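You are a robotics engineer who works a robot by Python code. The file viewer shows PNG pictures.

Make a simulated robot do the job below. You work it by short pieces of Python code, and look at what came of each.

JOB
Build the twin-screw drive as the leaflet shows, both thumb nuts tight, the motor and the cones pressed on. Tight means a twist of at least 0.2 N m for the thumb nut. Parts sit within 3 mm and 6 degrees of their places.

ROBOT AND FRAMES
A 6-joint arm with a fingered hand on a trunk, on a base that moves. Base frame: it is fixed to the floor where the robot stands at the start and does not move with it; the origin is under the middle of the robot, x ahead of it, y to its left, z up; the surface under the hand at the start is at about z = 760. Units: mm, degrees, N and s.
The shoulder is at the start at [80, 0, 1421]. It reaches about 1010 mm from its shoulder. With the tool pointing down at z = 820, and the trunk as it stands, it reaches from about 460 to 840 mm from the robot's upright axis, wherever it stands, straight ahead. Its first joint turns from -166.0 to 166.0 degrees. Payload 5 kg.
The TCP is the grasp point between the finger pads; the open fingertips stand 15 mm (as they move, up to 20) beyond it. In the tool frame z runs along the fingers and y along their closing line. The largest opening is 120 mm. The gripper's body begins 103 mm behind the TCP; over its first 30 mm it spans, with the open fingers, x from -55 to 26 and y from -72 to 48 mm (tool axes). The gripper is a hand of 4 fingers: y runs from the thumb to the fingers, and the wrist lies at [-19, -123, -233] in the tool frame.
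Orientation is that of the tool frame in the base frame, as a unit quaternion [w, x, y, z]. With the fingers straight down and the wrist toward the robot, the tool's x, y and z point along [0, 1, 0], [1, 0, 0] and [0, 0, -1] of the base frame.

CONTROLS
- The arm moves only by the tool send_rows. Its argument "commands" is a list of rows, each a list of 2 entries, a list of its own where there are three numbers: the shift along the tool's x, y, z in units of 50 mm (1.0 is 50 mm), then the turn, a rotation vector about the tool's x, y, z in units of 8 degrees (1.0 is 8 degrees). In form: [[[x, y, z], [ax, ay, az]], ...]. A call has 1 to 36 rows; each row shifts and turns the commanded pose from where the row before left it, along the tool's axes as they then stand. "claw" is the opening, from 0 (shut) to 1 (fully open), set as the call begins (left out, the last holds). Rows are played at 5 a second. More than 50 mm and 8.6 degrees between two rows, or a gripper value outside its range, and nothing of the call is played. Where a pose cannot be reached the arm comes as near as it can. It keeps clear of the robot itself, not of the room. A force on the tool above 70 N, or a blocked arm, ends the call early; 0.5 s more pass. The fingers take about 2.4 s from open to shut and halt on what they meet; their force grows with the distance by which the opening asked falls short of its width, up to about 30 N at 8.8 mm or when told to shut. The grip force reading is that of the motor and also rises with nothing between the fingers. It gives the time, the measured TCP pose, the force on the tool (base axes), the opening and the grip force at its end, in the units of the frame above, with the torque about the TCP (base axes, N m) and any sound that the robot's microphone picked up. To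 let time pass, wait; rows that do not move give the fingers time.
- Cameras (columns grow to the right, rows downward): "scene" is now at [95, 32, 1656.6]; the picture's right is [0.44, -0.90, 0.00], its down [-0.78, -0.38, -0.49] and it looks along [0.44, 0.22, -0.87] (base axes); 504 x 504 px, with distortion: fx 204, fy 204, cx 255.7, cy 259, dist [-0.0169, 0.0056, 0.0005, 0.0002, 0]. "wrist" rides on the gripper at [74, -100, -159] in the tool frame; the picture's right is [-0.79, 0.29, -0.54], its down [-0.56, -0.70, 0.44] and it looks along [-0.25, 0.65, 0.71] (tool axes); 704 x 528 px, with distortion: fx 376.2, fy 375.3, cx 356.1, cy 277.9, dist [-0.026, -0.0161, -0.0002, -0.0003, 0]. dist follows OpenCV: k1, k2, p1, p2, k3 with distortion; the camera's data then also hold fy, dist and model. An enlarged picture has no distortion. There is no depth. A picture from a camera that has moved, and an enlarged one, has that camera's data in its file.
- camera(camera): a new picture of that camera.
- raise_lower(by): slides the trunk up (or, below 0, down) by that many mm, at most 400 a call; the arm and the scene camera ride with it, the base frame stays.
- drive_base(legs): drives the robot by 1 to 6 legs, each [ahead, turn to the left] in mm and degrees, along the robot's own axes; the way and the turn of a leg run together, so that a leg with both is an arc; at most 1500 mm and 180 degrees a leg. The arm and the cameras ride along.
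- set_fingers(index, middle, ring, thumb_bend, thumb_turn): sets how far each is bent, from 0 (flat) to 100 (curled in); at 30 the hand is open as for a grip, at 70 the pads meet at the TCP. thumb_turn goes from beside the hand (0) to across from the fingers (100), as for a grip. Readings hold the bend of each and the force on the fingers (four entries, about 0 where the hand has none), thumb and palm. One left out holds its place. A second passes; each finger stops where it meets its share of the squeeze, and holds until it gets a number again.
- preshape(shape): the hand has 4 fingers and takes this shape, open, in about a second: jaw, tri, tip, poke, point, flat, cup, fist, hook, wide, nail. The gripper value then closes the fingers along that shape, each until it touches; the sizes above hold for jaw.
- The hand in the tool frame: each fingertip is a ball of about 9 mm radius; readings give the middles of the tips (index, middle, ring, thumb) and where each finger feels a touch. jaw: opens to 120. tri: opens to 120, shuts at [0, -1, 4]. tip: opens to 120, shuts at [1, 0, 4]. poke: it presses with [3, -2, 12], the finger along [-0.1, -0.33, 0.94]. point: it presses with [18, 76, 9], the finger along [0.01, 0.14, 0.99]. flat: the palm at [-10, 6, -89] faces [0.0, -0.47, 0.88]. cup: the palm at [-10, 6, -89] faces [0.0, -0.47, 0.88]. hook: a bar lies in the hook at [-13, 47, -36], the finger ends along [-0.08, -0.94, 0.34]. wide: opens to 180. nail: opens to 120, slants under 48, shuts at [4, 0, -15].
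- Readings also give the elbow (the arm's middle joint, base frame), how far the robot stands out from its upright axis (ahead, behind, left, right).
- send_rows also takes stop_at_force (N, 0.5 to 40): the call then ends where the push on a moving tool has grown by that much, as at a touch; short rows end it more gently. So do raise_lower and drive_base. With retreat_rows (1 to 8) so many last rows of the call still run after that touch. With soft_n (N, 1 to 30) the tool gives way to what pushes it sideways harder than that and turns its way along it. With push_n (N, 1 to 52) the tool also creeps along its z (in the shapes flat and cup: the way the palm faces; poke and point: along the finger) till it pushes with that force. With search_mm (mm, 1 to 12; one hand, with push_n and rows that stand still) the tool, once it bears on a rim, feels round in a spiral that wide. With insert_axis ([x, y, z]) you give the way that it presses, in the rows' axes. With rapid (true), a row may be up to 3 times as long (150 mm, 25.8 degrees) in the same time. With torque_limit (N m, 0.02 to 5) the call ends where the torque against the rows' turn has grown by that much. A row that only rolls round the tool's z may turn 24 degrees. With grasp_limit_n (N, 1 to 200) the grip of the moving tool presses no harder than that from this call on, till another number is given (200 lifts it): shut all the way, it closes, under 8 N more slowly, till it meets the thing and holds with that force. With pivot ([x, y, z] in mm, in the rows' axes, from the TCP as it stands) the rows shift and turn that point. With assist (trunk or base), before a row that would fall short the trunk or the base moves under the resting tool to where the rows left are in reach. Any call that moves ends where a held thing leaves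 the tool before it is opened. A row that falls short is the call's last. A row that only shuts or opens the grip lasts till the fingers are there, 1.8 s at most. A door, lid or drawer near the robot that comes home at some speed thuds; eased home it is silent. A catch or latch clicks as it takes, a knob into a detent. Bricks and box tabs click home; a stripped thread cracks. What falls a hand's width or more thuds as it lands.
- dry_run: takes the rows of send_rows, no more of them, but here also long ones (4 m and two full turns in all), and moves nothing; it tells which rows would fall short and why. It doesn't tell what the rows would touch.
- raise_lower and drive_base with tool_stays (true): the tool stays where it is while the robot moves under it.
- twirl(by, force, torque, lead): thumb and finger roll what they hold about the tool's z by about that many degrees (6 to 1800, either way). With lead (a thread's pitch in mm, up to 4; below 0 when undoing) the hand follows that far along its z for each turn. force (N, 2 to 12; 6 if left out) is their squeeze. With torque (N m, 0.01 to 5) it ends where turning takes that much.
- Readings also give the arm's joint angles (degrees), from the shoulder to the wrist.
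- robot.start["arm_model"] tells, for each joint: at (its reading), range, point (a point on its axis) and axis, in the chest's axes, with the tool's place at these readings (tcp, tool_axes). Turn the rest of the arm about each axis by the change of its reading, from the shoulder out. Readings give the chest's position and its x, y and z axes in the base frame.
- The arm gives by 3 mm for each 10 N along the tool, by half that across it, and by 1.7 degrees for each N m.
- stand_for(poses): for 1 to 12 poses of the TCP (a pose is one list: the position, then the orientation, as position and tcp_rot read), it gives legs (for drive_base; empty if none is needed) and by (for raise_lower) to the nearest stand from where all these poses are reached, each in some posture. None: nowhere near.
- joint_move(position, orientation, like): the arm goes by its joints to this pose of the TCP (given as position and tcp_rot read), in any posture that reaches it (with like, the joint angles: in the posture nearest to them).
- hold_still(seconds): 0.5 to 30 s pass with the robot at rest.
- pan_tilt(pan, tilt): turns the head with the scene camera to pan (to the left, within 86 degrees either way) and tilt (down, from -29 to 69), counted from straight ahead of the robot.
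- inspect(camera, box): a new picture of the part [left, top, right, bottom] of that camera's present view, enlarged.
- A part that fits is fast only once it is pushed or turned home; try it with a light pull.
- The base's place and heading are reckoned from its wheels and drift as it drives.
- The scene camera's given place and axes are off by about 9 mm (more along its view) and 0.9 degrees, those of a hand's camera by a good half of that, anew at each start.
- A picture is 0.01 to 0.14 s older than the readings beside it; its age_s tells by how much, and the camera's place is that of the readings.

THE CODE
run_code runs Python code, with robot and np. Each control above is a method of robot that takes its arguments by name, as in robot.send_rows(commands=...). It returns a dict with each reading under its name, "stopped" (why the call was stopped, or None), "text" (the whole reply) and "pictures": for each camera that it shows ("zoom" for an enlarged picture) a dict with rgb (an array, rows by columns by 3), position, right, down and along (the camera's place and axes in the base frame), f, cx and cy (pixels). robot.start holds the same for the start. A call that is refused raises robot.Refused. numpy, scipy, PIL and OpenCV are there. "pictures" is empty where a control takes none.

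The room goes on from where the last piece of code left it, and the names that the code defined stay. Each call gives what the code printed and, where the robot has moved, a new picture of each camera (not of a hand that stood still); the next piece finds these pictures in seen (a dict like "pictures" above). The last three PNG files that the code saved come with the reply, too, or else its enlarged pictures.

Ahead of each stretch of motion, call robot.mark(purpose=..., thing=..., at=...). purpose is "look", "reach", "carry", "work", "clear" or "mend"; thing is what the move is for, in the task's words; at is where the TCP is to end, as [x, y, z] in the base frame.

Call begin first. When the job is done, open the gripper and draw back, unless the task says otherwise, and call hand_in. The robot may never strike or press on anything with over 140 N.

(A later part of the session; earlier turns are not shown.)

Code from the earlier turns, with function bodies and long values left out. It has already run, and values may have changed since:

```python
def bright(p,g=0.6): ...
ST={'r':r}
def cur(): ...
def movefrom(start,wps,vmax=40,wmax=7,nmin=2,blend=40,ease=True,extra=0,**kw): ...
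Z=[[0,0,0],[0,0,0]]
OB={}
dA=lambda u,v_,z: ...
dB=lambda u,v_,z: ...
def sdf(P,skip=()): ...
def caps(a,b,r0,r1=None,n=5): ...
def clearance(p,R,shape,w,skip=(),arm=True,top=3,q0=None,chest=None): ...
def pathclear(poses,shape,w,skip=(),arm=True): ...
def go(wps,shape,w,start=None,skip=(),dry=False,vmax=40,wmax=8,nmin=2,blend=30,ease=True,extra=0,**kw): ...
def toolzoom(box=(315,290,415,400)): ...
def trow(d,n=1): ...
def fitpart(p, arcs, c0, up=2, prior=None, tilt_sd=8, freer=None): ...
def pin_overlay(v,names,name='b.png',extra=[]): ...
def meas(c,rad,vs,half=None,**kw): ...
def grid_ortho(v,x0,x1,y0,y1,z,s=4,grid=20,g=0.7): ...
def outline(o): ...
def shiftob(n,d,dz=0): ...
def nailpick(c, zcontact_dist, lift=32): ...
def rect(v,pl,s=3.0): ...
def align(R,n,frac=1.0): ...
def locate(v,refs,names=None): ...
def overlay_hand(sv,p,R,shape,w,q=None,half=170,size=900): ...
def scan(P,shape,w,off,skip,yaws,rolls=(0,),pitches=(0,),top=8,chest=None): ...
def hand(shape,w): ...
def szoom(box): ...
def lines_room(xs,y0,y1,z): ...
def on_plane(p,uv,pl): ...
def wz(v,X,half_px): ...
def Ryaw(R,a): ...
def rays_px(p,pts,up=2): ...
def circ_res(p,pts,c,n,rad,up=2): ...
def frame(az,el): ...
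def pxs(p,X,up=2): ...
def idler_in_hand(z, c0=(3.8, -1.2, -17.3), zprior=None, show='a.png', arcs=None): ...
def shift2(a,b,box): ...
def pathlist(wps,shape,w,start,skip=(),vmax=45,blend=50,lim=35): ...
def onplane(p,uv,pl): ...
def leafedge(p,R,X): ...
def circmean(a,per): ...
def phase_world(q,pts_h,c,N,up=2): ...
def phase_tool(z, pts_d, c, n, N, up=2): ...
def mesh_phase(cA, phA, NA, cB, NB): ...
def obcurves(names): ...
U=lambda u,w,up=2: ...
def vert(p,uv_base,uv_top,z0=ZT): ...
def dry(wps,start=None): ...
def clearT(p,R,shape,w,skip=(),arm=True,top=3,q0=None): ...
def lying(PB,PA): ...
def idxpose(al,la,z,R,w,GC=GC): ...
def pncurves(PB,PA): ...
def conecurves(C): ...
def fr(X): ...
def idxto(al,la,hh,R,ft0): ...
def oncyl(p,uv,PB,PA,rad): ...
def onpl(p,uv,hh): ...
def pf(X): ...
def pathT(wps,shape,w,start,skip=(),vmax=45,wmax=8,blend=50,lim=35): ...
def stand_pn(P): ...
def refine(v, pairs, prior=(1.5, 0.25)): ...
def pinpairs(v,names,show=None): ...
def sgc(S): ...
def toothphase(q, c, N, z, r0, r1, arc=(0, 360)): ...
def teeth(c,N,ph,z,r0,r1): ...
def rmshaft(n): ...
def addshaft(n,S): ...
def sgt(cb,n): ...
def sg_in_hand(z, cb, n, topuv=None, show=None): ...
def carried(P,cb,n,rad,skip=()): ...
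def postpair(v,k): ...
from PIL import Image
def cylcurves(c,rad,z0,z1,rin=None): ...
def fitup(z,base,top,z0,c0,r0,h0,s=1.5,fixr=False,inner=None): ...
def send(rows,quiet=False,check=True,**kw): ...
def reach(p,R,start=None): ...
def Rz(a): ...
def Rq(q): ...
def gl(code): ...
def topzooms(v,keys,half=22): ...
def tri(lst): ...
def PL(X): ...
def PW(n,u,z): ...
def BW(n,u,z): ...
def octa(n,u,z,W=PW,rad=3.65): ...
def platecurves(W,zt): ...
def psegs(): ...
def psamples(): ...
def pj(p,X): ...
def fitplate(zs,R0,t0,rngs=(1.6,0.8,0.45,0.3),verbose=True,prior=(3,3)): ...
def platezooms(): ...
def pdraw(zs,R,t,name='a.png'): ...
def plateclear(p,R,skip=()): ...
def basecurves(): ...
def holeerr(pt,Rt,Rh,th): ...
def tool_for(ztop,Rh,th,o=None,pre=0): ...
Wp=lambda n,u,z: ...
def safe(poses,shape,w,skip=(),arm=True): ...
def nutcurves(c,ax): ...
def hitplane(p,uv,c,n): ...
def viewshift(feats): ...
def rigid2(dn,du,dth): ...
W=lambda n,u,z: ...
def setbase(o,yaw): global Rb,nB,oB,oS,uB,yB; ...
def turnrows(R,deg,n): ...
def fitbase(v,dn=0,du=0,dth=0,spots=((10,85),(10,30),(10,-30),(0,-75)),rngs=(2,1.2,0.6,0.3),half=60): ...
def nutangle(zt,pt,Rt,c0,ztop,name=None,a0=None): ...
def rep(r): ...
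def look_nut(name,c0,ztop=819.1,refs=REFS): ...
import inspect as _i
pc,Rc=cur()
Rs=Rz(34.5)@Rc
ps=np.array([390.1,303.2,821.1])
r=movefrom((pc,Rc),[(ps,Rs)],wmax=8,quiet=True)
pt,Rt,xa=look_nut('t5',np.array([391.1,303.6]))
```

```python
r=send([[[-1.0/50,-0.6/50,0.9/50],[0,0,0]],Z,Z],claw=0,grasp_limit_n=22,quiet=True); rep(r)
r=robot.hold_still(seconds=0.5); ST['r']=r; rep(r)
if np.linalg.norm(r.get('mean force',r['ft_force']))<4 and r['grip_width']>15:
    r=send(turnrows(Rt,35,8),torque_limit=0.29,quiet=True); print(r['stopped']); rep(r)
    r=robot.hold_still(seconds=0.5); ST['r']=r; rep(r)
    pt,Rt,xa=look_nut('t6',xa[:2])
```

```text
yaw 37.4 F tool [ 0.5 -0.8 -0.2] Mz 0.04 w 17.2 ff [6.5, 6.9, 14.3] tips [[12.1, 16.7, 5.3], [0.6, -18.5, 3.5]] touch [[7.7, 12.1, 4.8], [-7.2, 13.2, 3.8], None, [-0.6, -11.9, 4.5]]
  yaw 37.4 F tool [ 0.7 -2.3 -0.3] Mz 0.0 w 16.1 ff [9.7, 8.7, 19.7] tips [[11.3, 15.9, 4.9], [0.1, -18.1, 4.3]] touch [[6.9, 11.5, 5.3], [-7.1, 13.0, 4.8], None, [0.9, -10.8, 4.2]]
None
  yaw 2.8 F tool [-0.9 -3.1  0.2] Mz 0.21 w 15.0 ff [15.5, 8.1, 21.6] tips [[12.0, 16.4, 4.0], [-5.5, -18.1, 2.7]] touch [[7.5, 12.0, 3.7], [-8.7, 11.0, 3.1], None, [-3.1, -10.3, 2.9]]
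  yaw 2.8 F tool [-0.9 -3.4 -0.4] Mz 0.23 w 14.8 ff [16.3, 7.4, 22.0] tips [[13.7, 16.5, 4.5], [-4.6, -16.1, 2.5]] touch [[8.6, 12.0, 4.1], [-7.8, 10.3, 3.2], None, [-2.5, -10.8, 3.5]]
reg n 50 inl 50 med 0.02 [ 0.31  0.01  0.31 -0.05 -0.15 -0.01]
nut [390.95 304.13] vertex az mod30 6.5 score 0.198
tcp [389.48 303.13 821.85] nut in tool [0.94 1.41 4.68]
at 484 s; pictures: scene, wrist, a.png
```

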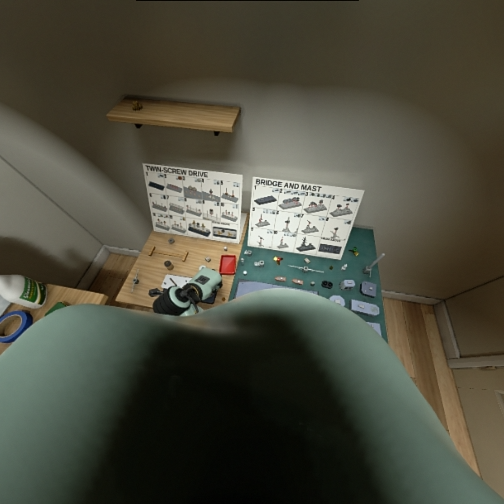

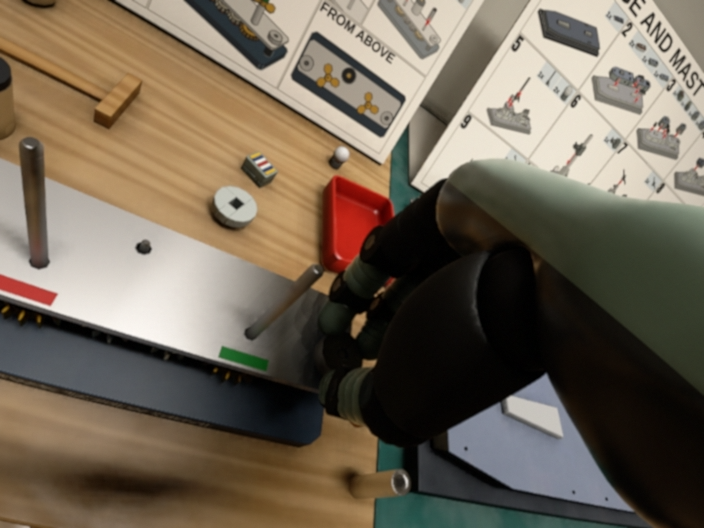

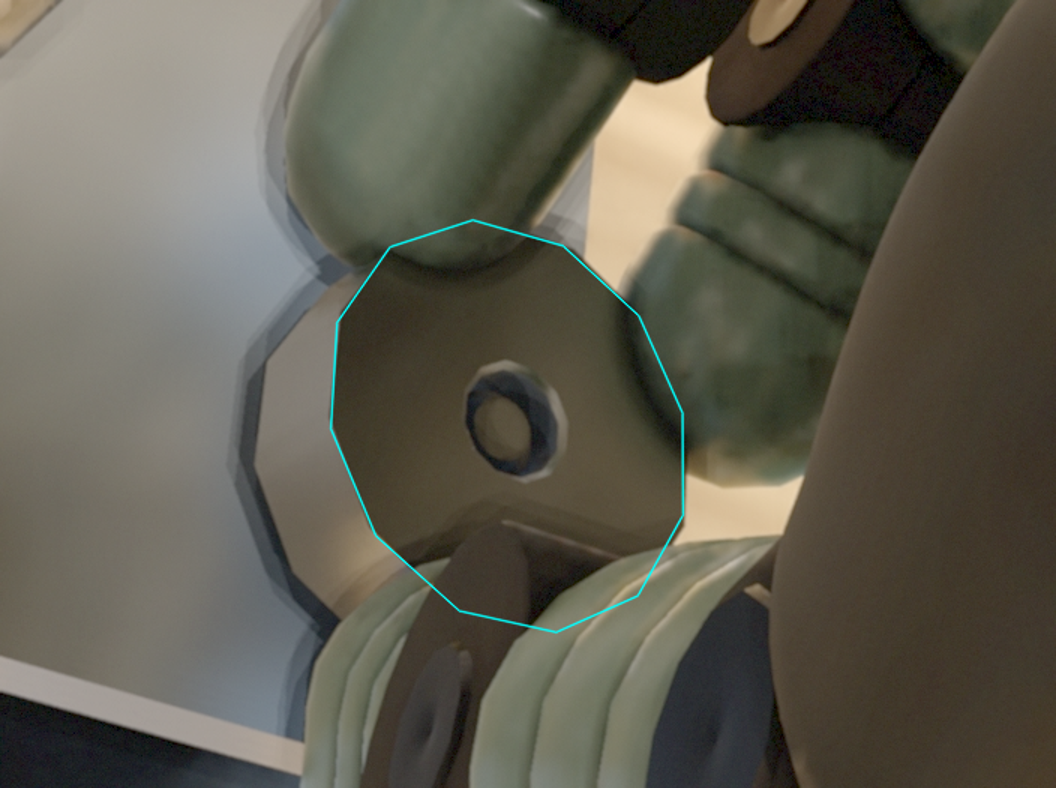

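```python
c=robot.camera(camera='wrist'); print([k for k in c.keys()])
Ms=[]
for i in range(8):
    r=robot.hold_still(seconds=0.5); Ms.append(r['moment'])
ST['r']=r; print(np.array(Ms)); print(np.mean(Ms,0)); rep(r); print(r['text'])
```

```text
['stopped', 'text', 'taken', 'pictures']
[[ 0.01  0.03  0.24]
 [ 0.02  0.06  0.23]
 [ 0.    0.06  0.24]
 [ 0.01 -0.01  0.26]
 [-0.02 -0.01  0.26]
 [-0.01  0.01  0.19]
 [ 0.01  0.    0.21]
 [ 0.01 -0.01  0.22]]
[0.   0.02 0.23]
  yaw 2.8 F tool [-2.8 -3.   0. ] Mz 0.22 w 15.1 ff [19.8, 11.2, 22.9] tips [[10.8, 16.7, 4.3], [-0.2, -17.4, 4.0]] touch [[7.4, 12.1, 3.6], [-6.4, 11.3, 3.6], None, [2.2, -11.2, 4.2]]
time: 487.8
position: [389.8, 304.1, 822.7]
tcp_rot: [0.01, 0.69, 0.724, 0.006]
ft_force: [-3.0, -1.9, 0.8]
mean force: [-2.88, -2.95, -0.07]
moment: [0.01, -0.01, 0.22]
grip_width: 15.1
finger_force: 21.9
shape: tri
bend: [65.0, 66.0, 100.0, 65.0, 100.0]
finger forces: [19.8, 11.2, 0.0, 0.0, 22.9, 0.1]
fingertips: [[10.8, 16.7, 4.3], [-12.2, 15.7, 3.3], [-33.1, -5.3, -78.3], [-0.2, -17.4, 4.0]]
touch: [[7.4, 12.1, 3.6], [-6.4, 11.3, 3.6], -, [2.2, -11.2, 4.2]]
joint angles: [-78.9, -8.2, 0.0, 132.5, -39.6, -108.9, 57.7]
elbow: [203.1, -16.6, 890.2]
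trunk travel left (down, up): [-580.0, 260.0]
robot x, y, heading: [132.3, 2.4, -0.0]
stands out: [326.0, 296.0, 387.0, 338.0]
chest position: [129.3, 1.3, 1302.5]
chest axes: [[1.0, 0.0014, 0.0003], [-0.0014, 1.0, 0.0002], [-0.0003, -0.0002, 1.0]]
head pan, tilt: [26.2, 60.6]
at 488 s; pictures: scene, wrist
```

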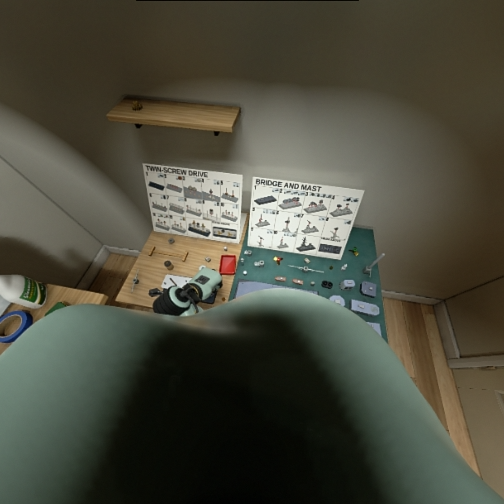

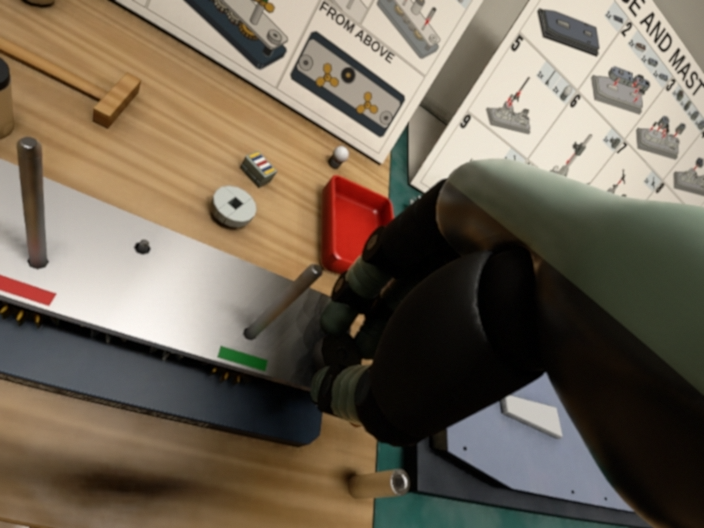

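```python
pt,Rt,xa=look_nut('t7',xa[:2])
z=robot.inspect(camera='wrist',box=[305,320,375,390])['pictures']['zoom']
Image.fromarray(bright(z,0.5) if not isinstance(bright(z,0.5),dict) else z['rgb']).save('b.png')
```

```text
reg n 52 inl 50 med 0.02 [ 0.19  0.66  0.73 -0.23 -0.1  -0.02]
nut [391.2  304.39] vertex az mod30 25.2 score 0.185
tcp [389.37 303.22 822.76] nut in tool [1.12 1.77 5.59]
at 488 s; pictures: a.png, b.png
```

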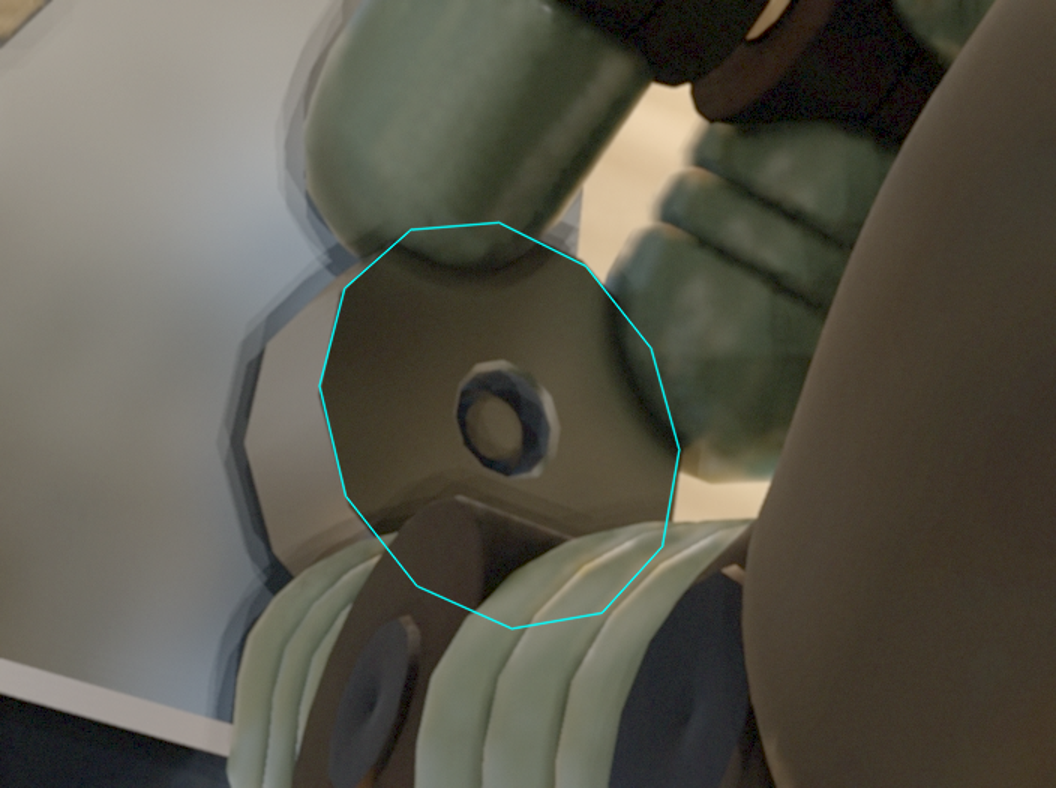

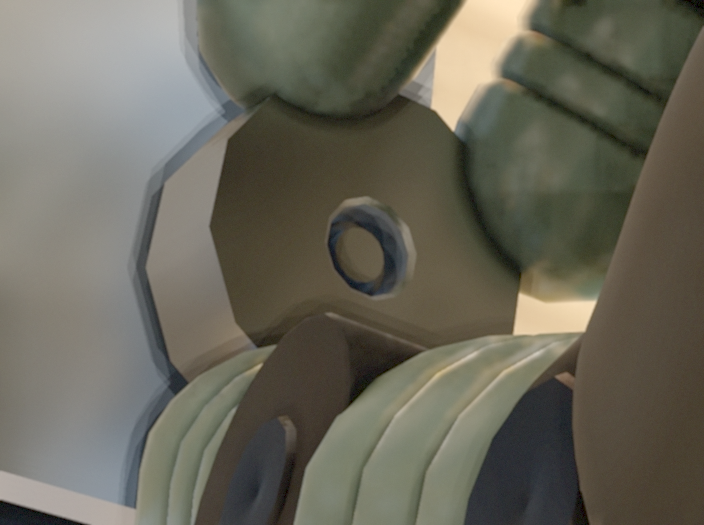

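```python
r=send([Z],claw=27/120,quiet=True); rep(r); print(cur()[0])
r=send(turnrows(Rt,-35,6),quiet=True); rep(r); print(cur()[0])
pt,Rt,xa=look_nut('t8',np.array([391.1,303.8]))
```

```text
yaw 2.4 F tool [-1.  -1.1  0.3] Mz -0.03 w 30.0 ff [0.1, 0.0, 0.0] tips [[11.3, 22.0, 5.3], [0.2, -24.4, 3.5]] touch None
[391.  304.9 822.2]
  yaw 37.4 F tool [ 0.2 -0.4  0.9] Mz 0.01 w 29.9 ff [0.0, 0.1, 0.1] tips [[11.3, 22.0, 5.3], [0.2, -24.4, 3.5]] touch None
[391.3 304.6 822.4]
reg n 168 inl 168 med 0.01 [ 0.09 -0.73 -0.14  0.03 -0.04  0.09]
nut [391.16 303.75] vertex az mod30 28.5 score 0.239
tcp [391.01 303.75 822.72] nut in tool [-0.07 -0.    5.52]
at 491 s; pictures: scene, wrist, a.png
```

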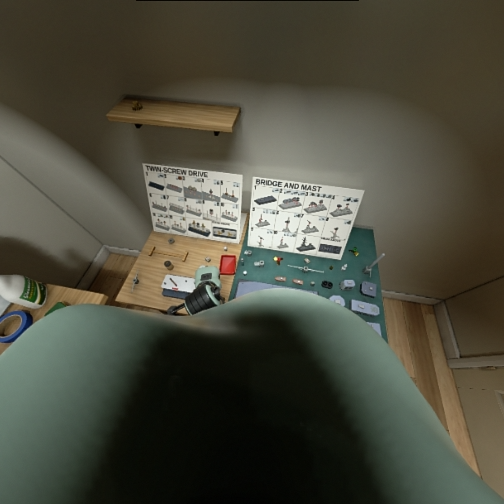

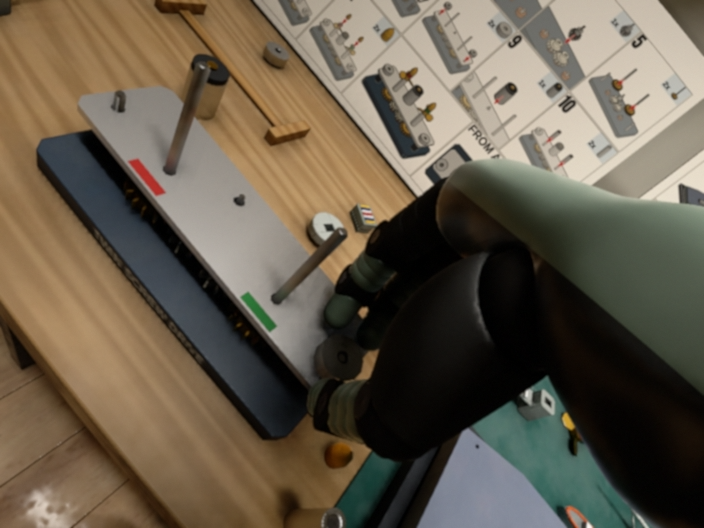

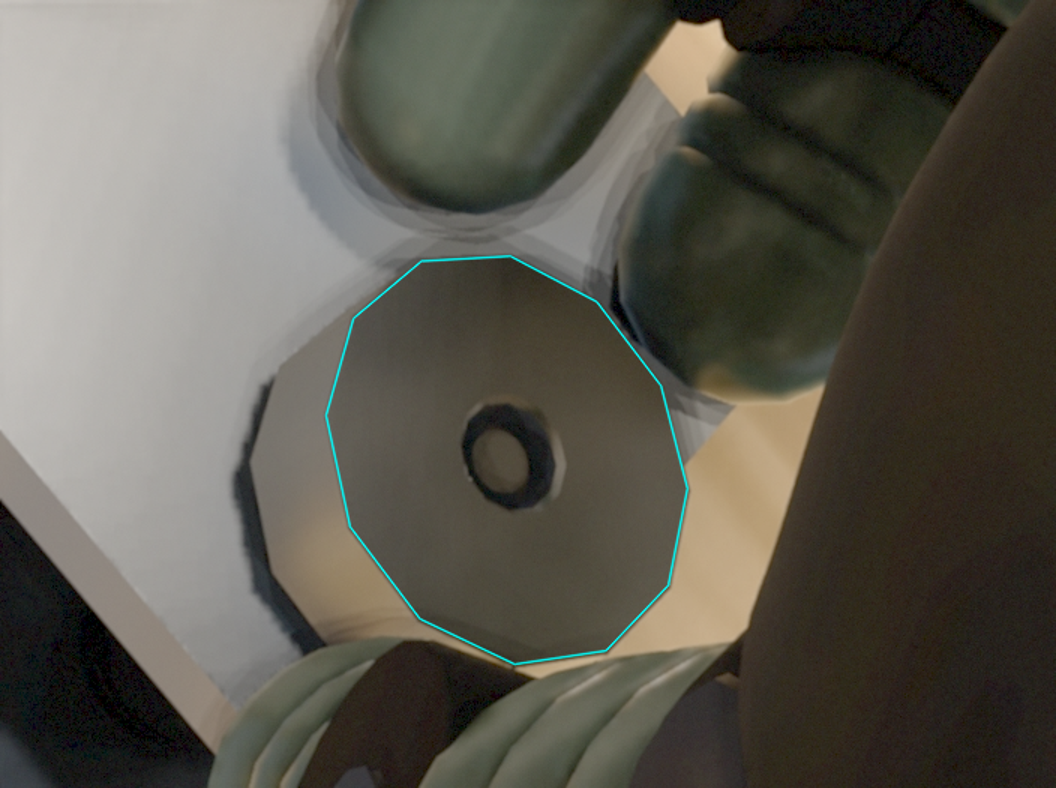

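```python
r=send([[[-0.3/50,-0.7/50,1.2/50],[0,0,0]],Z,Z,Z],claw=0,grasp_limit_n=29,quiet=True); rep(r)
r=robot.hold_still(seconds=1.0); ST['r']=r; rep(r)
if np.linalg.norm(r.get('mean force',r['ft_force']))<4.5 and r['grip_width']>13:
    pt,Rt,xa=look_nut('t9',xa[:2])
    r=send(turnrows(Rt,18,6),torque_limit=0.32,quiet=True); print(r['stopped']); rep(r)
    r=robot.hold_still(seconds=0.5); ST['r']=r; rep(r)
    pt,Rt,xa=look_nut('t10',xa[:2])
```

```text
yaw 37.4 F tool [ 0.2  0.5 -0.6] Mz 0.05 w 19.4 ff [9.5, 8.6, 17.4] tips [[11.9, 16.4, 3.6], [0.0, -17.4, 2.1]] touch [[8.4, 11.4, 4.3], [-8.0, 11.9, 2.8], None, [0.6, -11.1, 1.2]]
  yaw 37.3 F tool [-0.3 -0.1  0.1] Mz 0.01 w 17.5 ff [8.7, 9.4, 17.1] tips [[11.9, 16.4, 3.6], [0.5, -16.9, 2.0]] touch [[7.7, 10.8, 3.3], [-7.4, 10.8, 3.8], None, [0.5, -11.5, 2.8]]
reg n 165 inl 165 med 0.02 [ 0.38 -0.88  0.38  0.08 -0.05  0.08]
nut [391.11 303.74] vertex az mod30 27.8 score 0.187
tcp [390.53 302.71 820.72] nut in tool [0.49 1.01 3.54]
None
  yaw 19.6 F tool [ 3.3 -0.8 -0.1] Mz 0.24 w 15.1 ff [19.0, 13.2, 25.1] tips [[13.0, 14.6, 3.9], [-4.5, -15.4, 2.6]] touch [[8.1, 12.4, 3.7], [-7.6, 11.6, 4.1], None, [-1.6, -10.8, 1.8]]
  yaw 19.6 F tool [ 2.6 -1.7  0.3] Mz 0.19 w 15.0 ff [18.7, 13.2, 24.7] tips [[13.0, 14.6, 3.9], [-2.9, -16.9, 1.6]] touch [[8.5, 12.5, 3.3], [-8.0, 12.2, 3.9], None, [-1.7, -10.9, 1.9]]
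reg n 149 inl 145 med 0.02 [-0.55 -0.68  0.1   0.11 -0.06  0.13]
nut [391.15 304.27] vertex az mod30 24.3 score 0.18
tcp [389.07 303.49 820.75] nut in tool [0.05 2.15 3.59]
at 495 s; pictures: scene, wrist, a.png
```

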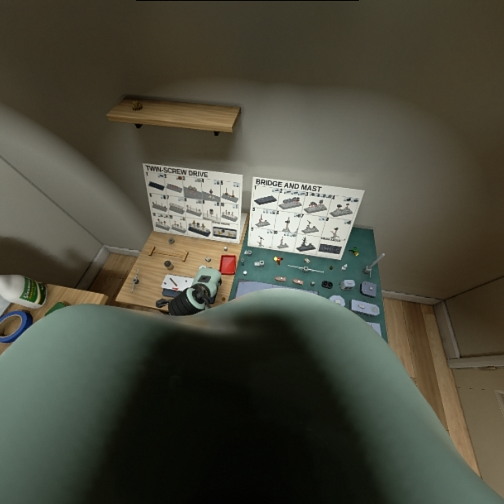

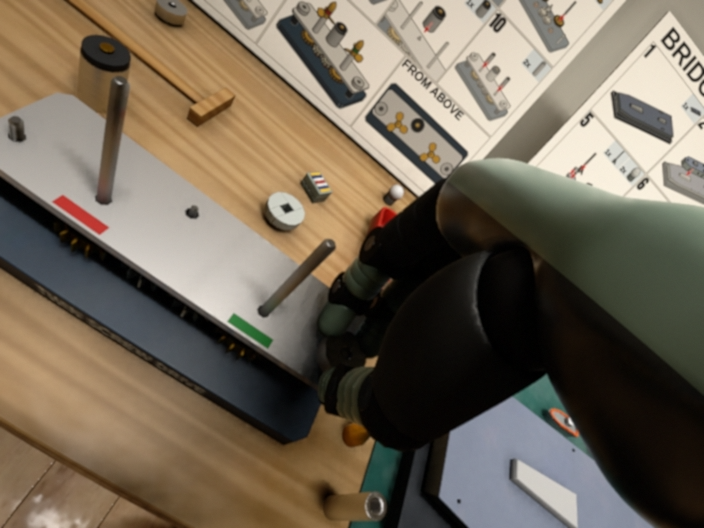

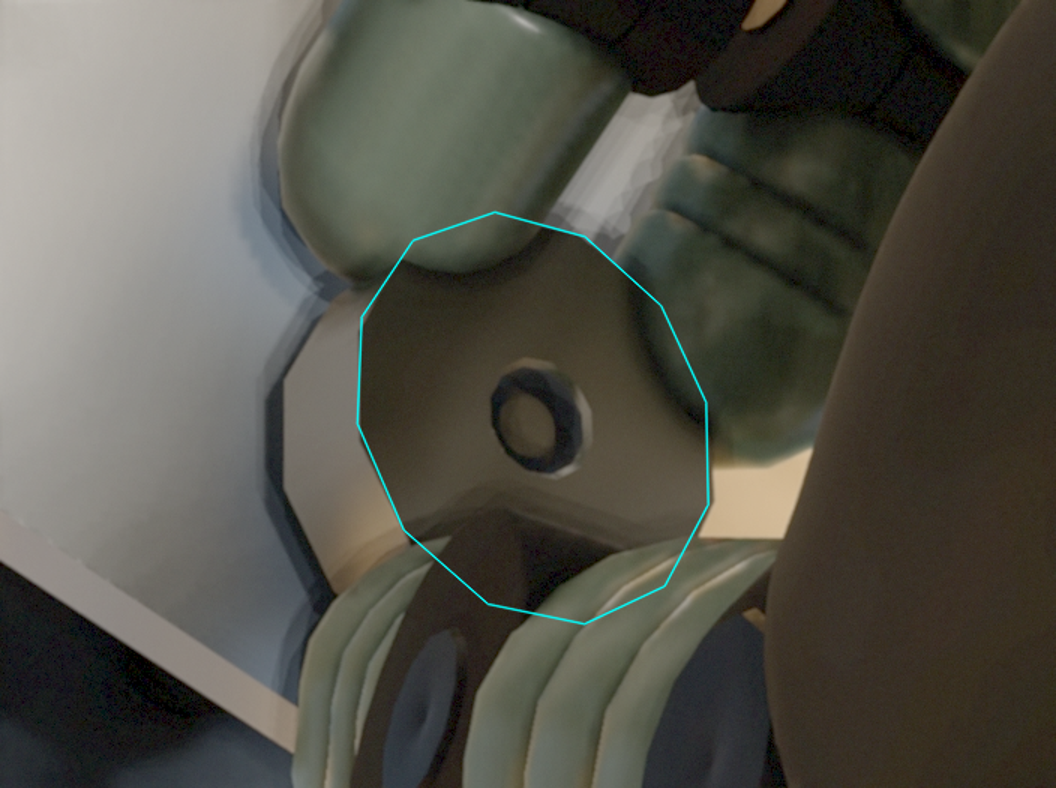

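```python
r=send(turnrows(Rt,17,7),torque_limit=0.13,quiet=True); print(r['stopped']); rep(r)
Ms=[r['moment'][2]]
pt,Rt,xa=look_nut('t11',xa[:2])
for i in range(3):
    r=robot.hold_still(seconds=0.5); Ms.append(r['moment'][2])
ST['r']=r; rep(r); print(Ms)
pt,Rt,xa=look_nut('t12',xa[:2])
```

```text
None
  yaw 3.2 F tool [ 5.5 -3.  -0.2] Mz 0.29 w 15.4 ff [17.8, 14.4, 25.7] tips [[13.1, 13.7, 4.6], [0.9, -16.9, 2.8]] touch [[7.9, 11.1, 4.1], [-10.8, 11.6, 4.1], None, [0.2, -9.5, 3.0]]
reg n 54 inl 53 med 0.03 [ 0.09 -0.48  1.11  0.01 -0.19 -0.14]
nut [391.78 303.81] vertex az mod30 11.1 score 0.177
tcp [388.76 304.98 821.24] nut in tool [-1.33  2.87  4.11]
  yaw 2.6 F tool [ 5.5 -2.7 -0.4] Mz 0.28 w 15.4 ff [16.9, 15.5, 26.4] tips [[13.1, 13.7, 4.6], [0.1, -16.5, 1.9]] touch [[7.8, 11.1, 3.9], [-9.8, 12.7, 3.2], None, [0.3, -10.4, 2.9]]
[0.29, 0.28, 0.25, 0.28]
reg n 54 inl 54 med 0.03 [-0.27 -0.24  1.17 -0.22 -0.08  0.01]
nut [391.41 304.08] vertex az mod30 16.6 score 0.187
tcp [388.45 305.63 821.35] nut in tool [-1.67  2.8   4.22]
at 499 s; pictures: scene, wrist, a.png
```

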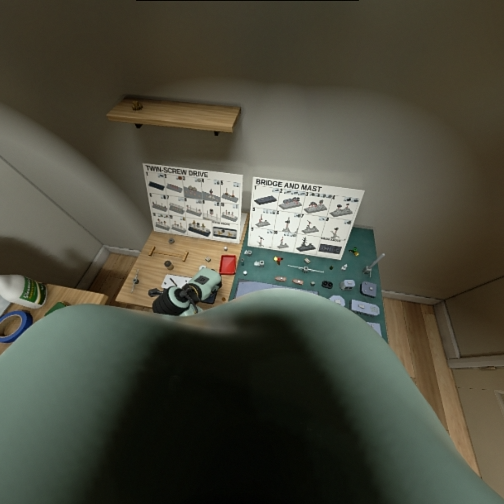

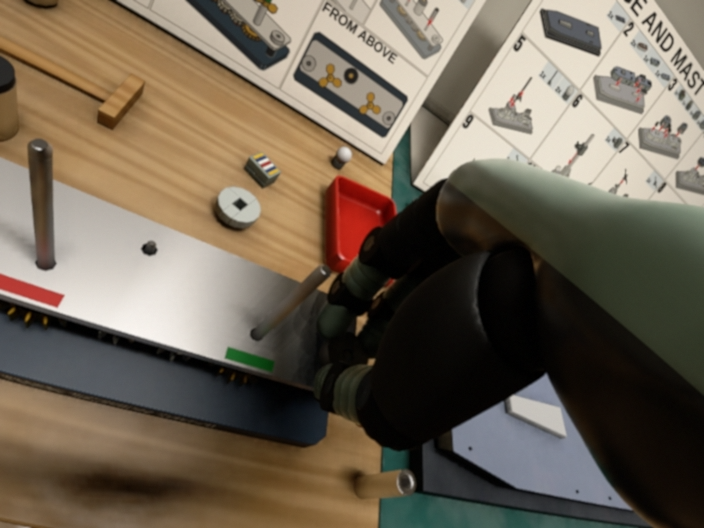

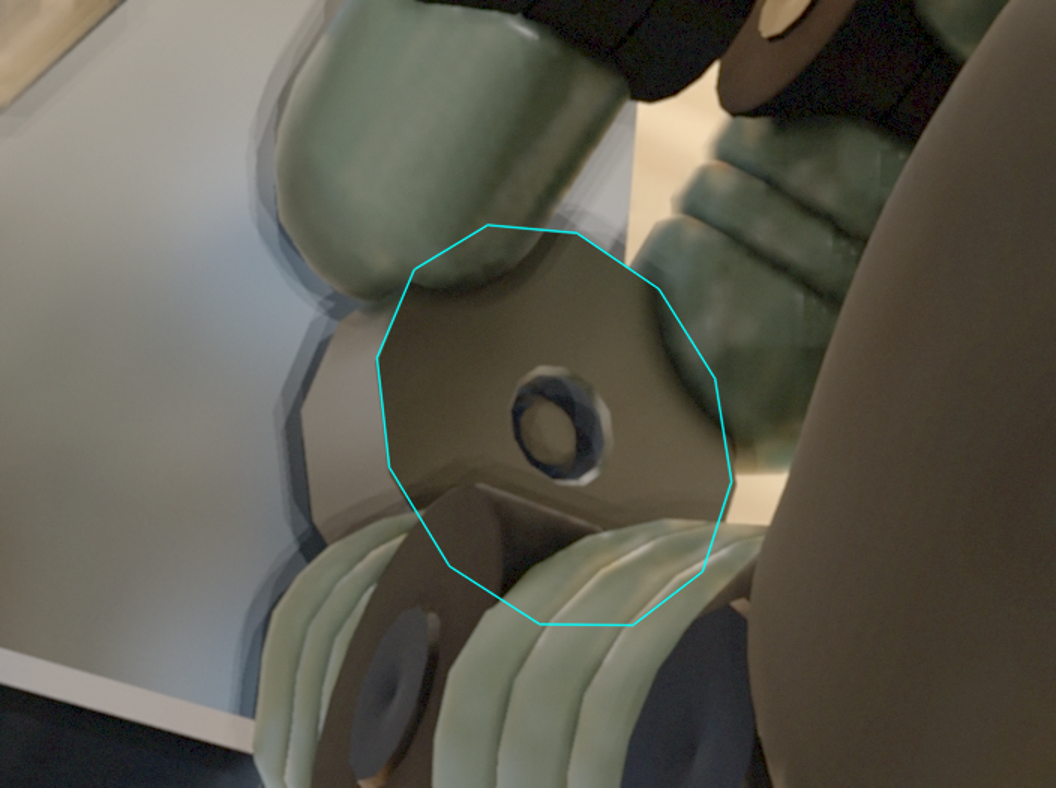

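```python
robot.mark(purpose='clear',thing='right thumb nut',at=[391,304,822])
r=send([Z],claw=32/120,grasp_limit_n=8,quiet=True); rep(r); print(cur()[0])
pt,Rt,xa=look_nut('t13',np.array([391.1,303.8]))
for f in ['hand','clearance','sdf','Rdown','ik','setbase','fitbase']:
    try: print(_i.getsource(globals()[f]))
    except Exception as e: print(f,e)
print(OB)
```

```text
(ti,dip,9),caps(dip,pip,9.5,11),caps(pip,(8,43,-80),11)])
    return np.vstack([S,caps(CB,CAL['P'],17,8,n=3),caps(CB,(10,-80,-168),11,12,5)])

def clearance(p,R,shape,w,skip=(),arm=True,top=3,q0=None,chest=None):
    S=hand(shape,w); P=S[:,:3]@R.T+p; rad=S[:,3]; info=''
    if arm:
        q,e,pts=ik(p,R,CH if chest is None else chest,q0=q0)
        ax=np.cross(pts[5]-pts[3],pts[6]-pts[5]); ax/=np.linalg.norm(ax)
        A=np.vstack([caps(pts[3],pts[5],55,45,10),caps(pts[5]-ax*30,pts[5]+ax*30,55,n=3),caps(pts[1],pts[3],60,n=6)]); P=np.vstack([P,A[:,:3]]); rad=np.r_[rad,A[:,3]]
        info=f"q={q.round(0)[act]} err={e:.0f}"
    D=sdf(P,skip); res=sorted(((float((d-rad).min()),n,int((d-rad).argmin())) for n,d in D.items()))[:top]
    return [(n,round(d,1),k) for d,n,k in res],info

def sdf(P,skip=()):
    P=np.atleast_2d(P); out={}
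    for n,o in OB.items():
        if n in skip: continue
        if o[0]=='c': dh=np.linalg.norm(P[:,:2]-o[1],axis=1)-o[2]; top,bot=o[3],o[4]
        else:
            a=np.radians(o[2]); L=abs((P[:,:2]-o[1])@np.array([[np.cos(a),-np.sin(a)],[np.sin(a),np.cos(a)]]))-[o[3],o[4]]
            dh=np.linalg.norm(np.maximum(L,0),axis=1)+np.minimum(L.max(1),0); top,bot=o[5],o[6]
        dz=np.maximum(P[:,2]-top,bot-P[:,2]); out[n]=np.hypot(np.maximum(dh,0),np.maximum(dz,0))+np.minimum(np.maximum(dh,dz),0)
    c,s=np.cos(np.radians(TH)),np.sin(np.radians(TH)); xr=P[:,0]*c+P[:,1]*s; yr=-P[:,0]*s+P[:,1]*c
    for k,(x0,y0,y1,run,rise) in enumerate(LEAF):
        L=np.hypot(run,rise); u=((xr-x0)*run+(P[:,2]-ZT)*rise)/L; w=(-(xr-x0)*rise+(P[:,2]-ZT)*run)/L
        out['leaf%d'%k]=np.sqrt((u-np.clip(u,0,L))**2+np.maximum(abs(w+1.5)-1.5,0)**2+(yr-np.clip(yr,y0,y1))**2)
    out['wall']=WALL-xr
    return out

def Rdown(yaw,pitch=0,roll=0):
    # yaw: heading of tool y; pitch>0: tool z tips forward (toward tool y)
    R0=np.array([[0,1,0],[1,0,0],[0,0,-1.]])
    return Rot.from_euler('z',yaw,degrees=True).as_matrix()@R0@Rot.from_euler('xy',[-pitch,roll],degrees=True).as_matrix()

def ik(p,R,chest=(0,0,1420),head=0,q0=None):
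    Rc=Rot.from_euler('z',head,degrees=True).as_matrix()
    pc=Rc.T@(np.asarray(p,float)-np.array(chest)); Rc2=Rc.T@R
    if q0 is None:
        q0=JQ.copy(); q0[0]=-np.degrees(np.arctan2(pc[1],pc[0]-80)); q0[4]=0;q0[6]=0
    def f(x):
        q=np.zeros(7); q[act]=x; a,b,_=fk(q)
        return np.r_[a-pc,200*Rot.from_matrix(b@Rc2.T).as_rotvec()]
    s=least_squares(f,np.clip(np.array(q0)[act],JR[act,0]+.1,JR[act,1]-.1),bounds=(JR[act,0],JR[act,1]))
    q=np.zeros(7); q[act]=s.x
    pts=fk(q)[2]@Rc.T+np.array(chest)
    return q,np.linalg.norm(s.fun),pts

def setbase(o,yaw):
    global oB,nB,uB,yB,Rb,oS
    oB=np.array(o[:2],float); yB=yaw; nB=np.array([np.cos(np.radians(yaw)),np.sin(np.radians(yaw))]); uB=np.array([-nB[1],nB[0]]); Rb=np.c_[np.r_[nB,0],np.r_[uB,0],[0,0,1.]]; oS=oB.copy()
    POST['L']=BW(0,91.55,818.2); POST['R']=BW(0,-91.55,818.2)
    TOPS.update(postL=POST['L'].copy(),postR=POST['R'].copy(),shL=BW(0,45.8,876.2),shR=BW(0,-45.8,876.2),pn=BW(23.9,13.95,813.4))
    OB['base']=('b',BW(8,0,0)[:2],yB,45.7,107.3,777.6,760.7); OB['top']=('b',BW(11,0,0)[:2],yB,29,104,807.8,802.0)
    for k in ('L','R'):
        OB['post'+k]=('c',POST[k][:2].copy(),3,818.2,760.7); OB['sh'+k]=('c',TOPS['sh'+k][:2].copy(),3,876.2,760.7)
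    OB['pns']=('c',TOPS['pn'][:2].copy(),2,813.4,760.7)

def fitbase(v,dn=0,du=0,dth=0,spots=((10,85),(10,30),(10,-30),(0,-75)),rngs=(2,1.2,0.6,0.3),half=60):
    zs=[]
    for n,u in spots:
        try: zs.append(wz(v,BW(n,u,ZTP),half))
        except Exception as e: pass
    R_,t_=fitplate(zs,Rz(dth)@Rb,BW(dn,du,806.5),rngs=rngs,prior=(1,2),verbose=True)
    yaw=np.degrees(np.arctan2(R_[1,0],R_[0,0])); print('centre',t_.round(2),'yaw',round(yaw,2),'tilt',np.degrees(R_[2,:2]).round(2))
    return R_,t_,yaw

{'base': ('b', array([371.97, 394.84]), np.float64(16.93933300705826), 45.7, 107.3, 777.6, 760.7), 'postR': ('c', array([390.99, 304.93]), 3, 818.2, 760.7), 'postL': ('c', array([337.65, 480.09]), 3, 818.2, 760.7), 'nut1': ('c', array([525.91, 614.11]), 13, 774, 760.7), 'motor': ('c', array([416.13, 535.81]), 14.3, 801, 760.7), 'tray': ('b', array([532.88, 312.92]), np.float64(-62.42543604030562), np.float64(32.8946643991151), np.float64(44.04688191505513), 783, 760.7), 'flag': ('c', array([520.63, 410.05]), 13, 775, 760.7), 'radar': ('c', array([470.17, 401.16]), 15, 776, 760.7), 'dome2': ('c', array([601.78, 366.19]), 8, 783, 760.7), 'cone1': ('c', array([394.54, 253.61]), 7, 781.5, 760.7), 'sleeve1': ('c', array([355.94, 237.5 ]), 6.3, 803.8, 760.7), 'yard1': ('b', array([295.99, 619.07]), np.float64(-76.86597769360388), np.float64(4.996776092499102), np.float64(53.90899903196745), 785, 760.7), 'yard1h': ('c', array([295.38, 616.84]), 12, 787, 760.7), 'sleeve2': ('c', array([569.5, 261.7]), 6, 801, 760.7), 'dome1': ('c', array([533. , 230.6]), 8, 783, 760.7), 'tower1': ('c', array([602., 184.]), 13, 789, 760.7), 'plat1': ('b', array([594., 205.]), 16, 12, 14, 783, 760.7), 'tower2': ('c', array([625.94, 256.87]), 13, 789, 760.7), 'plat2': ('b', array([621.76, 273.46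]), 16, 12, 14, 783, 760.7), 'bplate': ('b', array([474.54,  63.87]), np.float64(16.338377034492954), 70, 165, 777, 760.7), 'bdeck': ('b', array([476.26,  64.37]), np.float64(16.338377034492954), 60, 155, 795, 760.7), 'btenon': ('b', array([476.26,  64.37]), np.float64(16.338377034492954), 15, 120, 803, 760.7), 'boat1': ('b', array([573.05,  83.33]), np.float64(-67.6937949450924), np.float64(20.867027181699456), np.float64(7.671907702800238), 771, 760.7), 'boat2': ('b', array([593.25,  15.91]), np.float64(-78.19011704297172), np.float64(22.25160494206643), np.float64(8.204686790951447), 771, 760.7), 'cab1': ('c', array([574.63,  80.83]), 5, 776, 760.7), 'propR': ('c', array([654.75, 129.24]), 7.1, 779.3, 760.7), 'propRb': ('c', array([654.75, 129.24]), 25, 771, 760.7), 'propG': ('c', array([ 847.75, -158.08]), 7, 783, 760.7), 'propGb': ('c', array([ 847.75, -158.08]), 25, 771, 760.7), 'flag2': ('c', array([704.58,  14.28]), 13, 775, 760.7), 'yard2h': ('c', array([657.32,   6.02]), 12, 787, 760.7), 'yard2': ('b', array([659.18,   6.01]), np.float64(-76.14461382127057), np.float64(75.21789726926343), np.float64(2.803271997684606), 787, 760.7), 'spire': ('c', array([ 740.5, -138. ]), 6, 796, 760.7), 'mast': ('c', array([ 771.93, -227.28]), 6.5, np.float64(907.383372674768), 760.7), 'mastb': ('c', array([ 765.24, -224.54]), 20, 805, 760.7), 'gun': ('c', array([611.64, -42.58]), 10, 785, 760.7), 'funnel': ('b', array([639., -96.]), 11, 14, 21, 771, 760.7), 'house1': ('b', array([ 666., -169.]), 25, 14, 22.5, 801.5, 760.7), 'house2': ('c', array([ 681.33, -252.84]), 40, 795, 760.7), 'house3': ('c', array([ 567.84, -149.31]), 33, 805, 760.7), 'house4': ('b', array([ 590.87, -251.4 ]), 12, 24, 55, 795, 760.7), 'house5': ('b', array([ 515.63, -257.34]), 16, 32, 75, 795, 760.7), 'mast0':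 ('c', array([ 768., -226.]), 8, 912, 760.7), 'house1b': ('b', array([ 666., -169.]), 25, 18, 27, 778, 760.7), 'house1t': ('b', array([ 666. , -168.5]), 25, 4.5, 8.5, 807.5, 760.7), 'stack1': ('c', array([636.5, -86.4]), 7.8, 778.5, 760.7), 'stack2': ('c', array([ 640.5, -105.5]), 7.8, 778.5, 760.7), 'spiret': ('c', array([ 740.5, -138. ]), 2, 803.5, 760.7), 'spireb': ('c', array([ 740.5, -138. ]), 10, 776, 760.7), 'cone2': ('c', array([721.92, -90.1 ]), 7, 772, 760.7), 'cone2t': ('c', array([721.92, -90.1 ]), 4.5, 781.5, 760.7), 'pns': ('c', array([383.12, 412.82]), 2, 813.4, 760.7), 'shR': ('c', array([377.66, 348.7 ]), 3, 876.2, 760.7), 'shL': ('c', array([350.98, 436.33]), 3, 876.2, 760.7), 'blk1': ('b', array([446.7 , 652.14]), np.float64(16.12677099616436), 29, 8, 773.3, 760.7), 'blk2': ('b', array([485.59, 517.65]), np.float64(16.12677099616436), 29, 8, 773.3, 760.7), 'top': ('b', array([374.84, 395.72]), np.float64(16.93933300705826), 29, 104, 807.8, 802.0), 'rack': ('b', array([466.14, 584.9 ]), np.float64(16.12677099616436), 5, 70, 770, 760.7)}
at 501 s; pictures: scene, wrist, a.png
```

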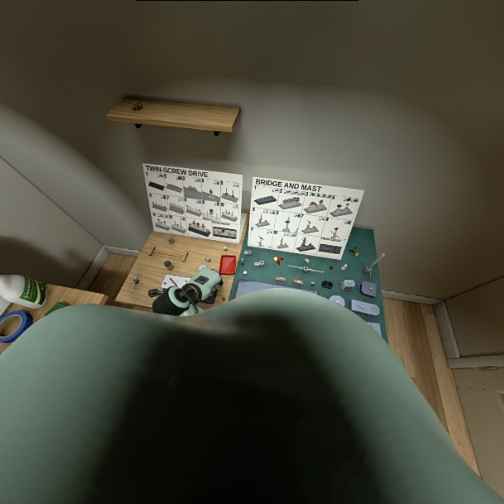

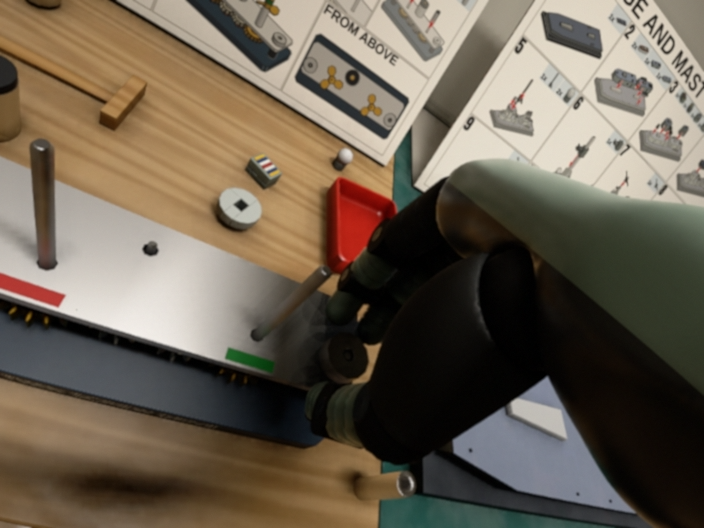

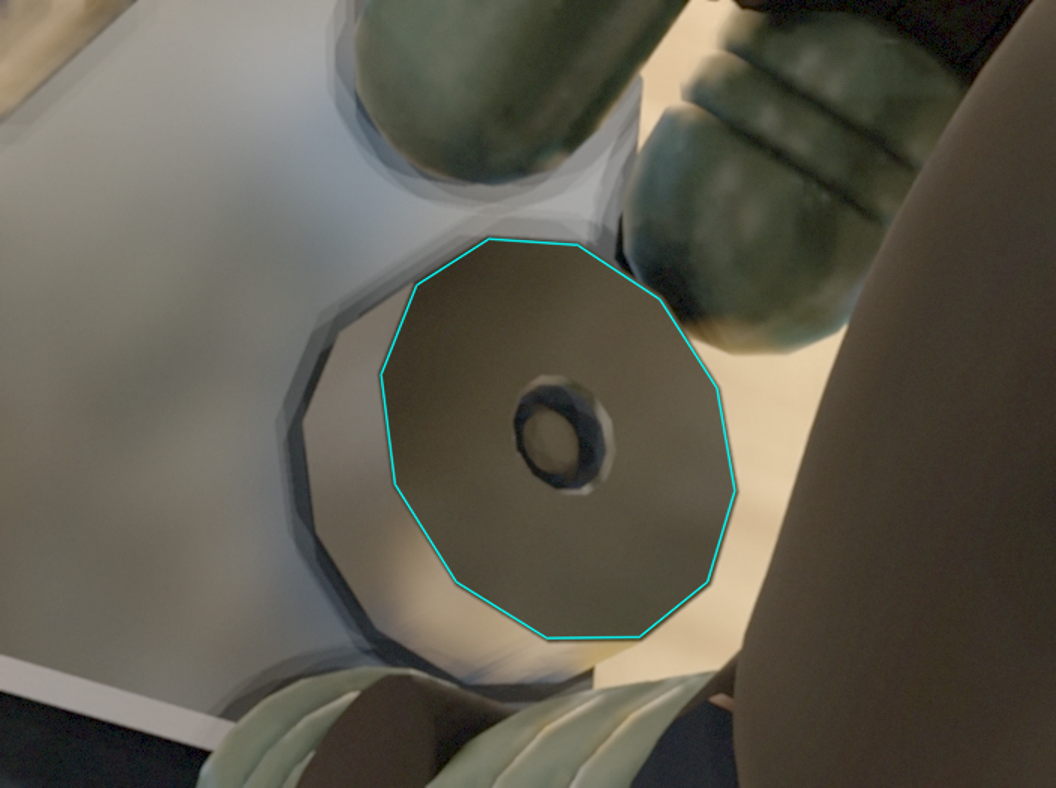

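```python
print(hand('tip',25).round(0))
```

```text
[[   0.   22.    4.    9.]
 [   1.   23.   -0.    9.]
 [   1.   25.   -5.    9.]
 [   1.   27.   -9.    9.]
 [   1.   29.  -13.    9.]
 [   1.   29.  -13.   10.]
 [   2.   31.  -19.   10.]
 [   2.   34.  -25.   10.]
 [   3.   36.  -31.   11.]
 [   4.   39.  -37.   11.]
 [   4.   39.  -37.   11.]
 [   5.   40.  -48.   11.]
 [   6.   41.  -58.   11.]
 [   7.   42.  -69.   11.]
 [   8.   43.  -80.   11.]
 [   0.  -22.    3.   10.]
 [   0.  -26.   -4.   11.]
 [   0.  -29.  -10.   12.]
 [   0.  -33.  -17.   12.]
 [   0.  -36.  -23.   13.]
 [   0.  -36.  -23.   13.]
 [   0.  -39.  -34.   13.]
 [   0.  -41.  -45.   14.]
 [   0.  -44.  -55.   14.]
 [   0.  -46.  -66.   14.]
 [   0.  -46.  -66.   16.]
 [   0.  -46.  -77.   18.]
 [   0.  -46.  -88.   19.]
 [   0.  -45.  -99.   20.]
 [   0.  -45. -110.   22.]
 [ -12.   -4.  -56.    9.]
 [ -12.   -2.  -51.    9.]
 [ -12.    0.  -46.   10.]
 [ -12.    2.  -41.   10.]
 [ -12.    4.  -36.   10.]
 [ -12.    4.  -36.   10.]
 [ -12.   11.  -36.   10.]
 [ -12.   17.  -37.   10.]
 [ -13.   24.  -38.   11.]
 [ -13.   30.  -38.   11.]
 [ -13.   30.  -38.   11.]
 [ -13.   36.  -48.   11.]
 [ -14.   41.  -58.   11.]
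 [ -14.   46.  -67.   11.]
 [ -14.   52.  -77.   11.]
 [ -34.   -9.  -66.    9.]
 [ -34.   -6.  -61.    9.]
 [ -34.   -4.  -56.   10.]
 [ -34.   -1.  -51.   10.]
 [ -34.    1.  -46.   10.]
 [ -34.    1.  -46.   10.]
 [ -34.    8.  -46.   10.]
 [ -34.   14.  -45.   10.]
 [ -35.   20.  -44.   11.]
 [ -35.   27.  -44.   11.]
 [ -35.   27.  -44.   11.]
 [ -35.   32.  -53.   11.]
 [ -36.   38.  -62.   11.]
 [ -36.   43.  -71.   11.]
 [ -36.   48.  -80.   11.]
 [   9.   36.  -92.   20.]
 [   9.   16. -104.   20.]
 [   9.   -4. -115.   21.]
 [   9.  -25. -126.   22.]
 [   9.  -45. -138.   22.]
 [ -15.   36.  -92.   20.]
 [ -15.   16. -104.   20.]
 [ -15.   -4. -115.   21.]
 [ -15.  -25. -126.   22.]
 [ -15.  -45. -138.   22.]
 [ -39.   36.  -92.   20.]
 [ -39.   16. -104.   20.]
 [ -39.   -4. -115.   21.]
 [ -39.  -25. -126.   22.]
 [ -39.  -45. -138.   22.]
 [ -19.  -55. -150.   42.]
 [ -19.  -72. -170.   44.]
 [ -19.  -90. -190.   45.]
 [  77. -113. -183.   17.]
 [  72. -105. -171.   12.]
 [  68.  -97. -158.    8.]
 [  77. -113. -183.   11.]
 [  61. -104. -179.   11.]
 [  44.  -96. -175.   12.]
 [  27.  -88. -172.   12.]
 [  10.  -80. -168.   12.]]
at 501 s; pictures: none, as the robot has not moved
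```

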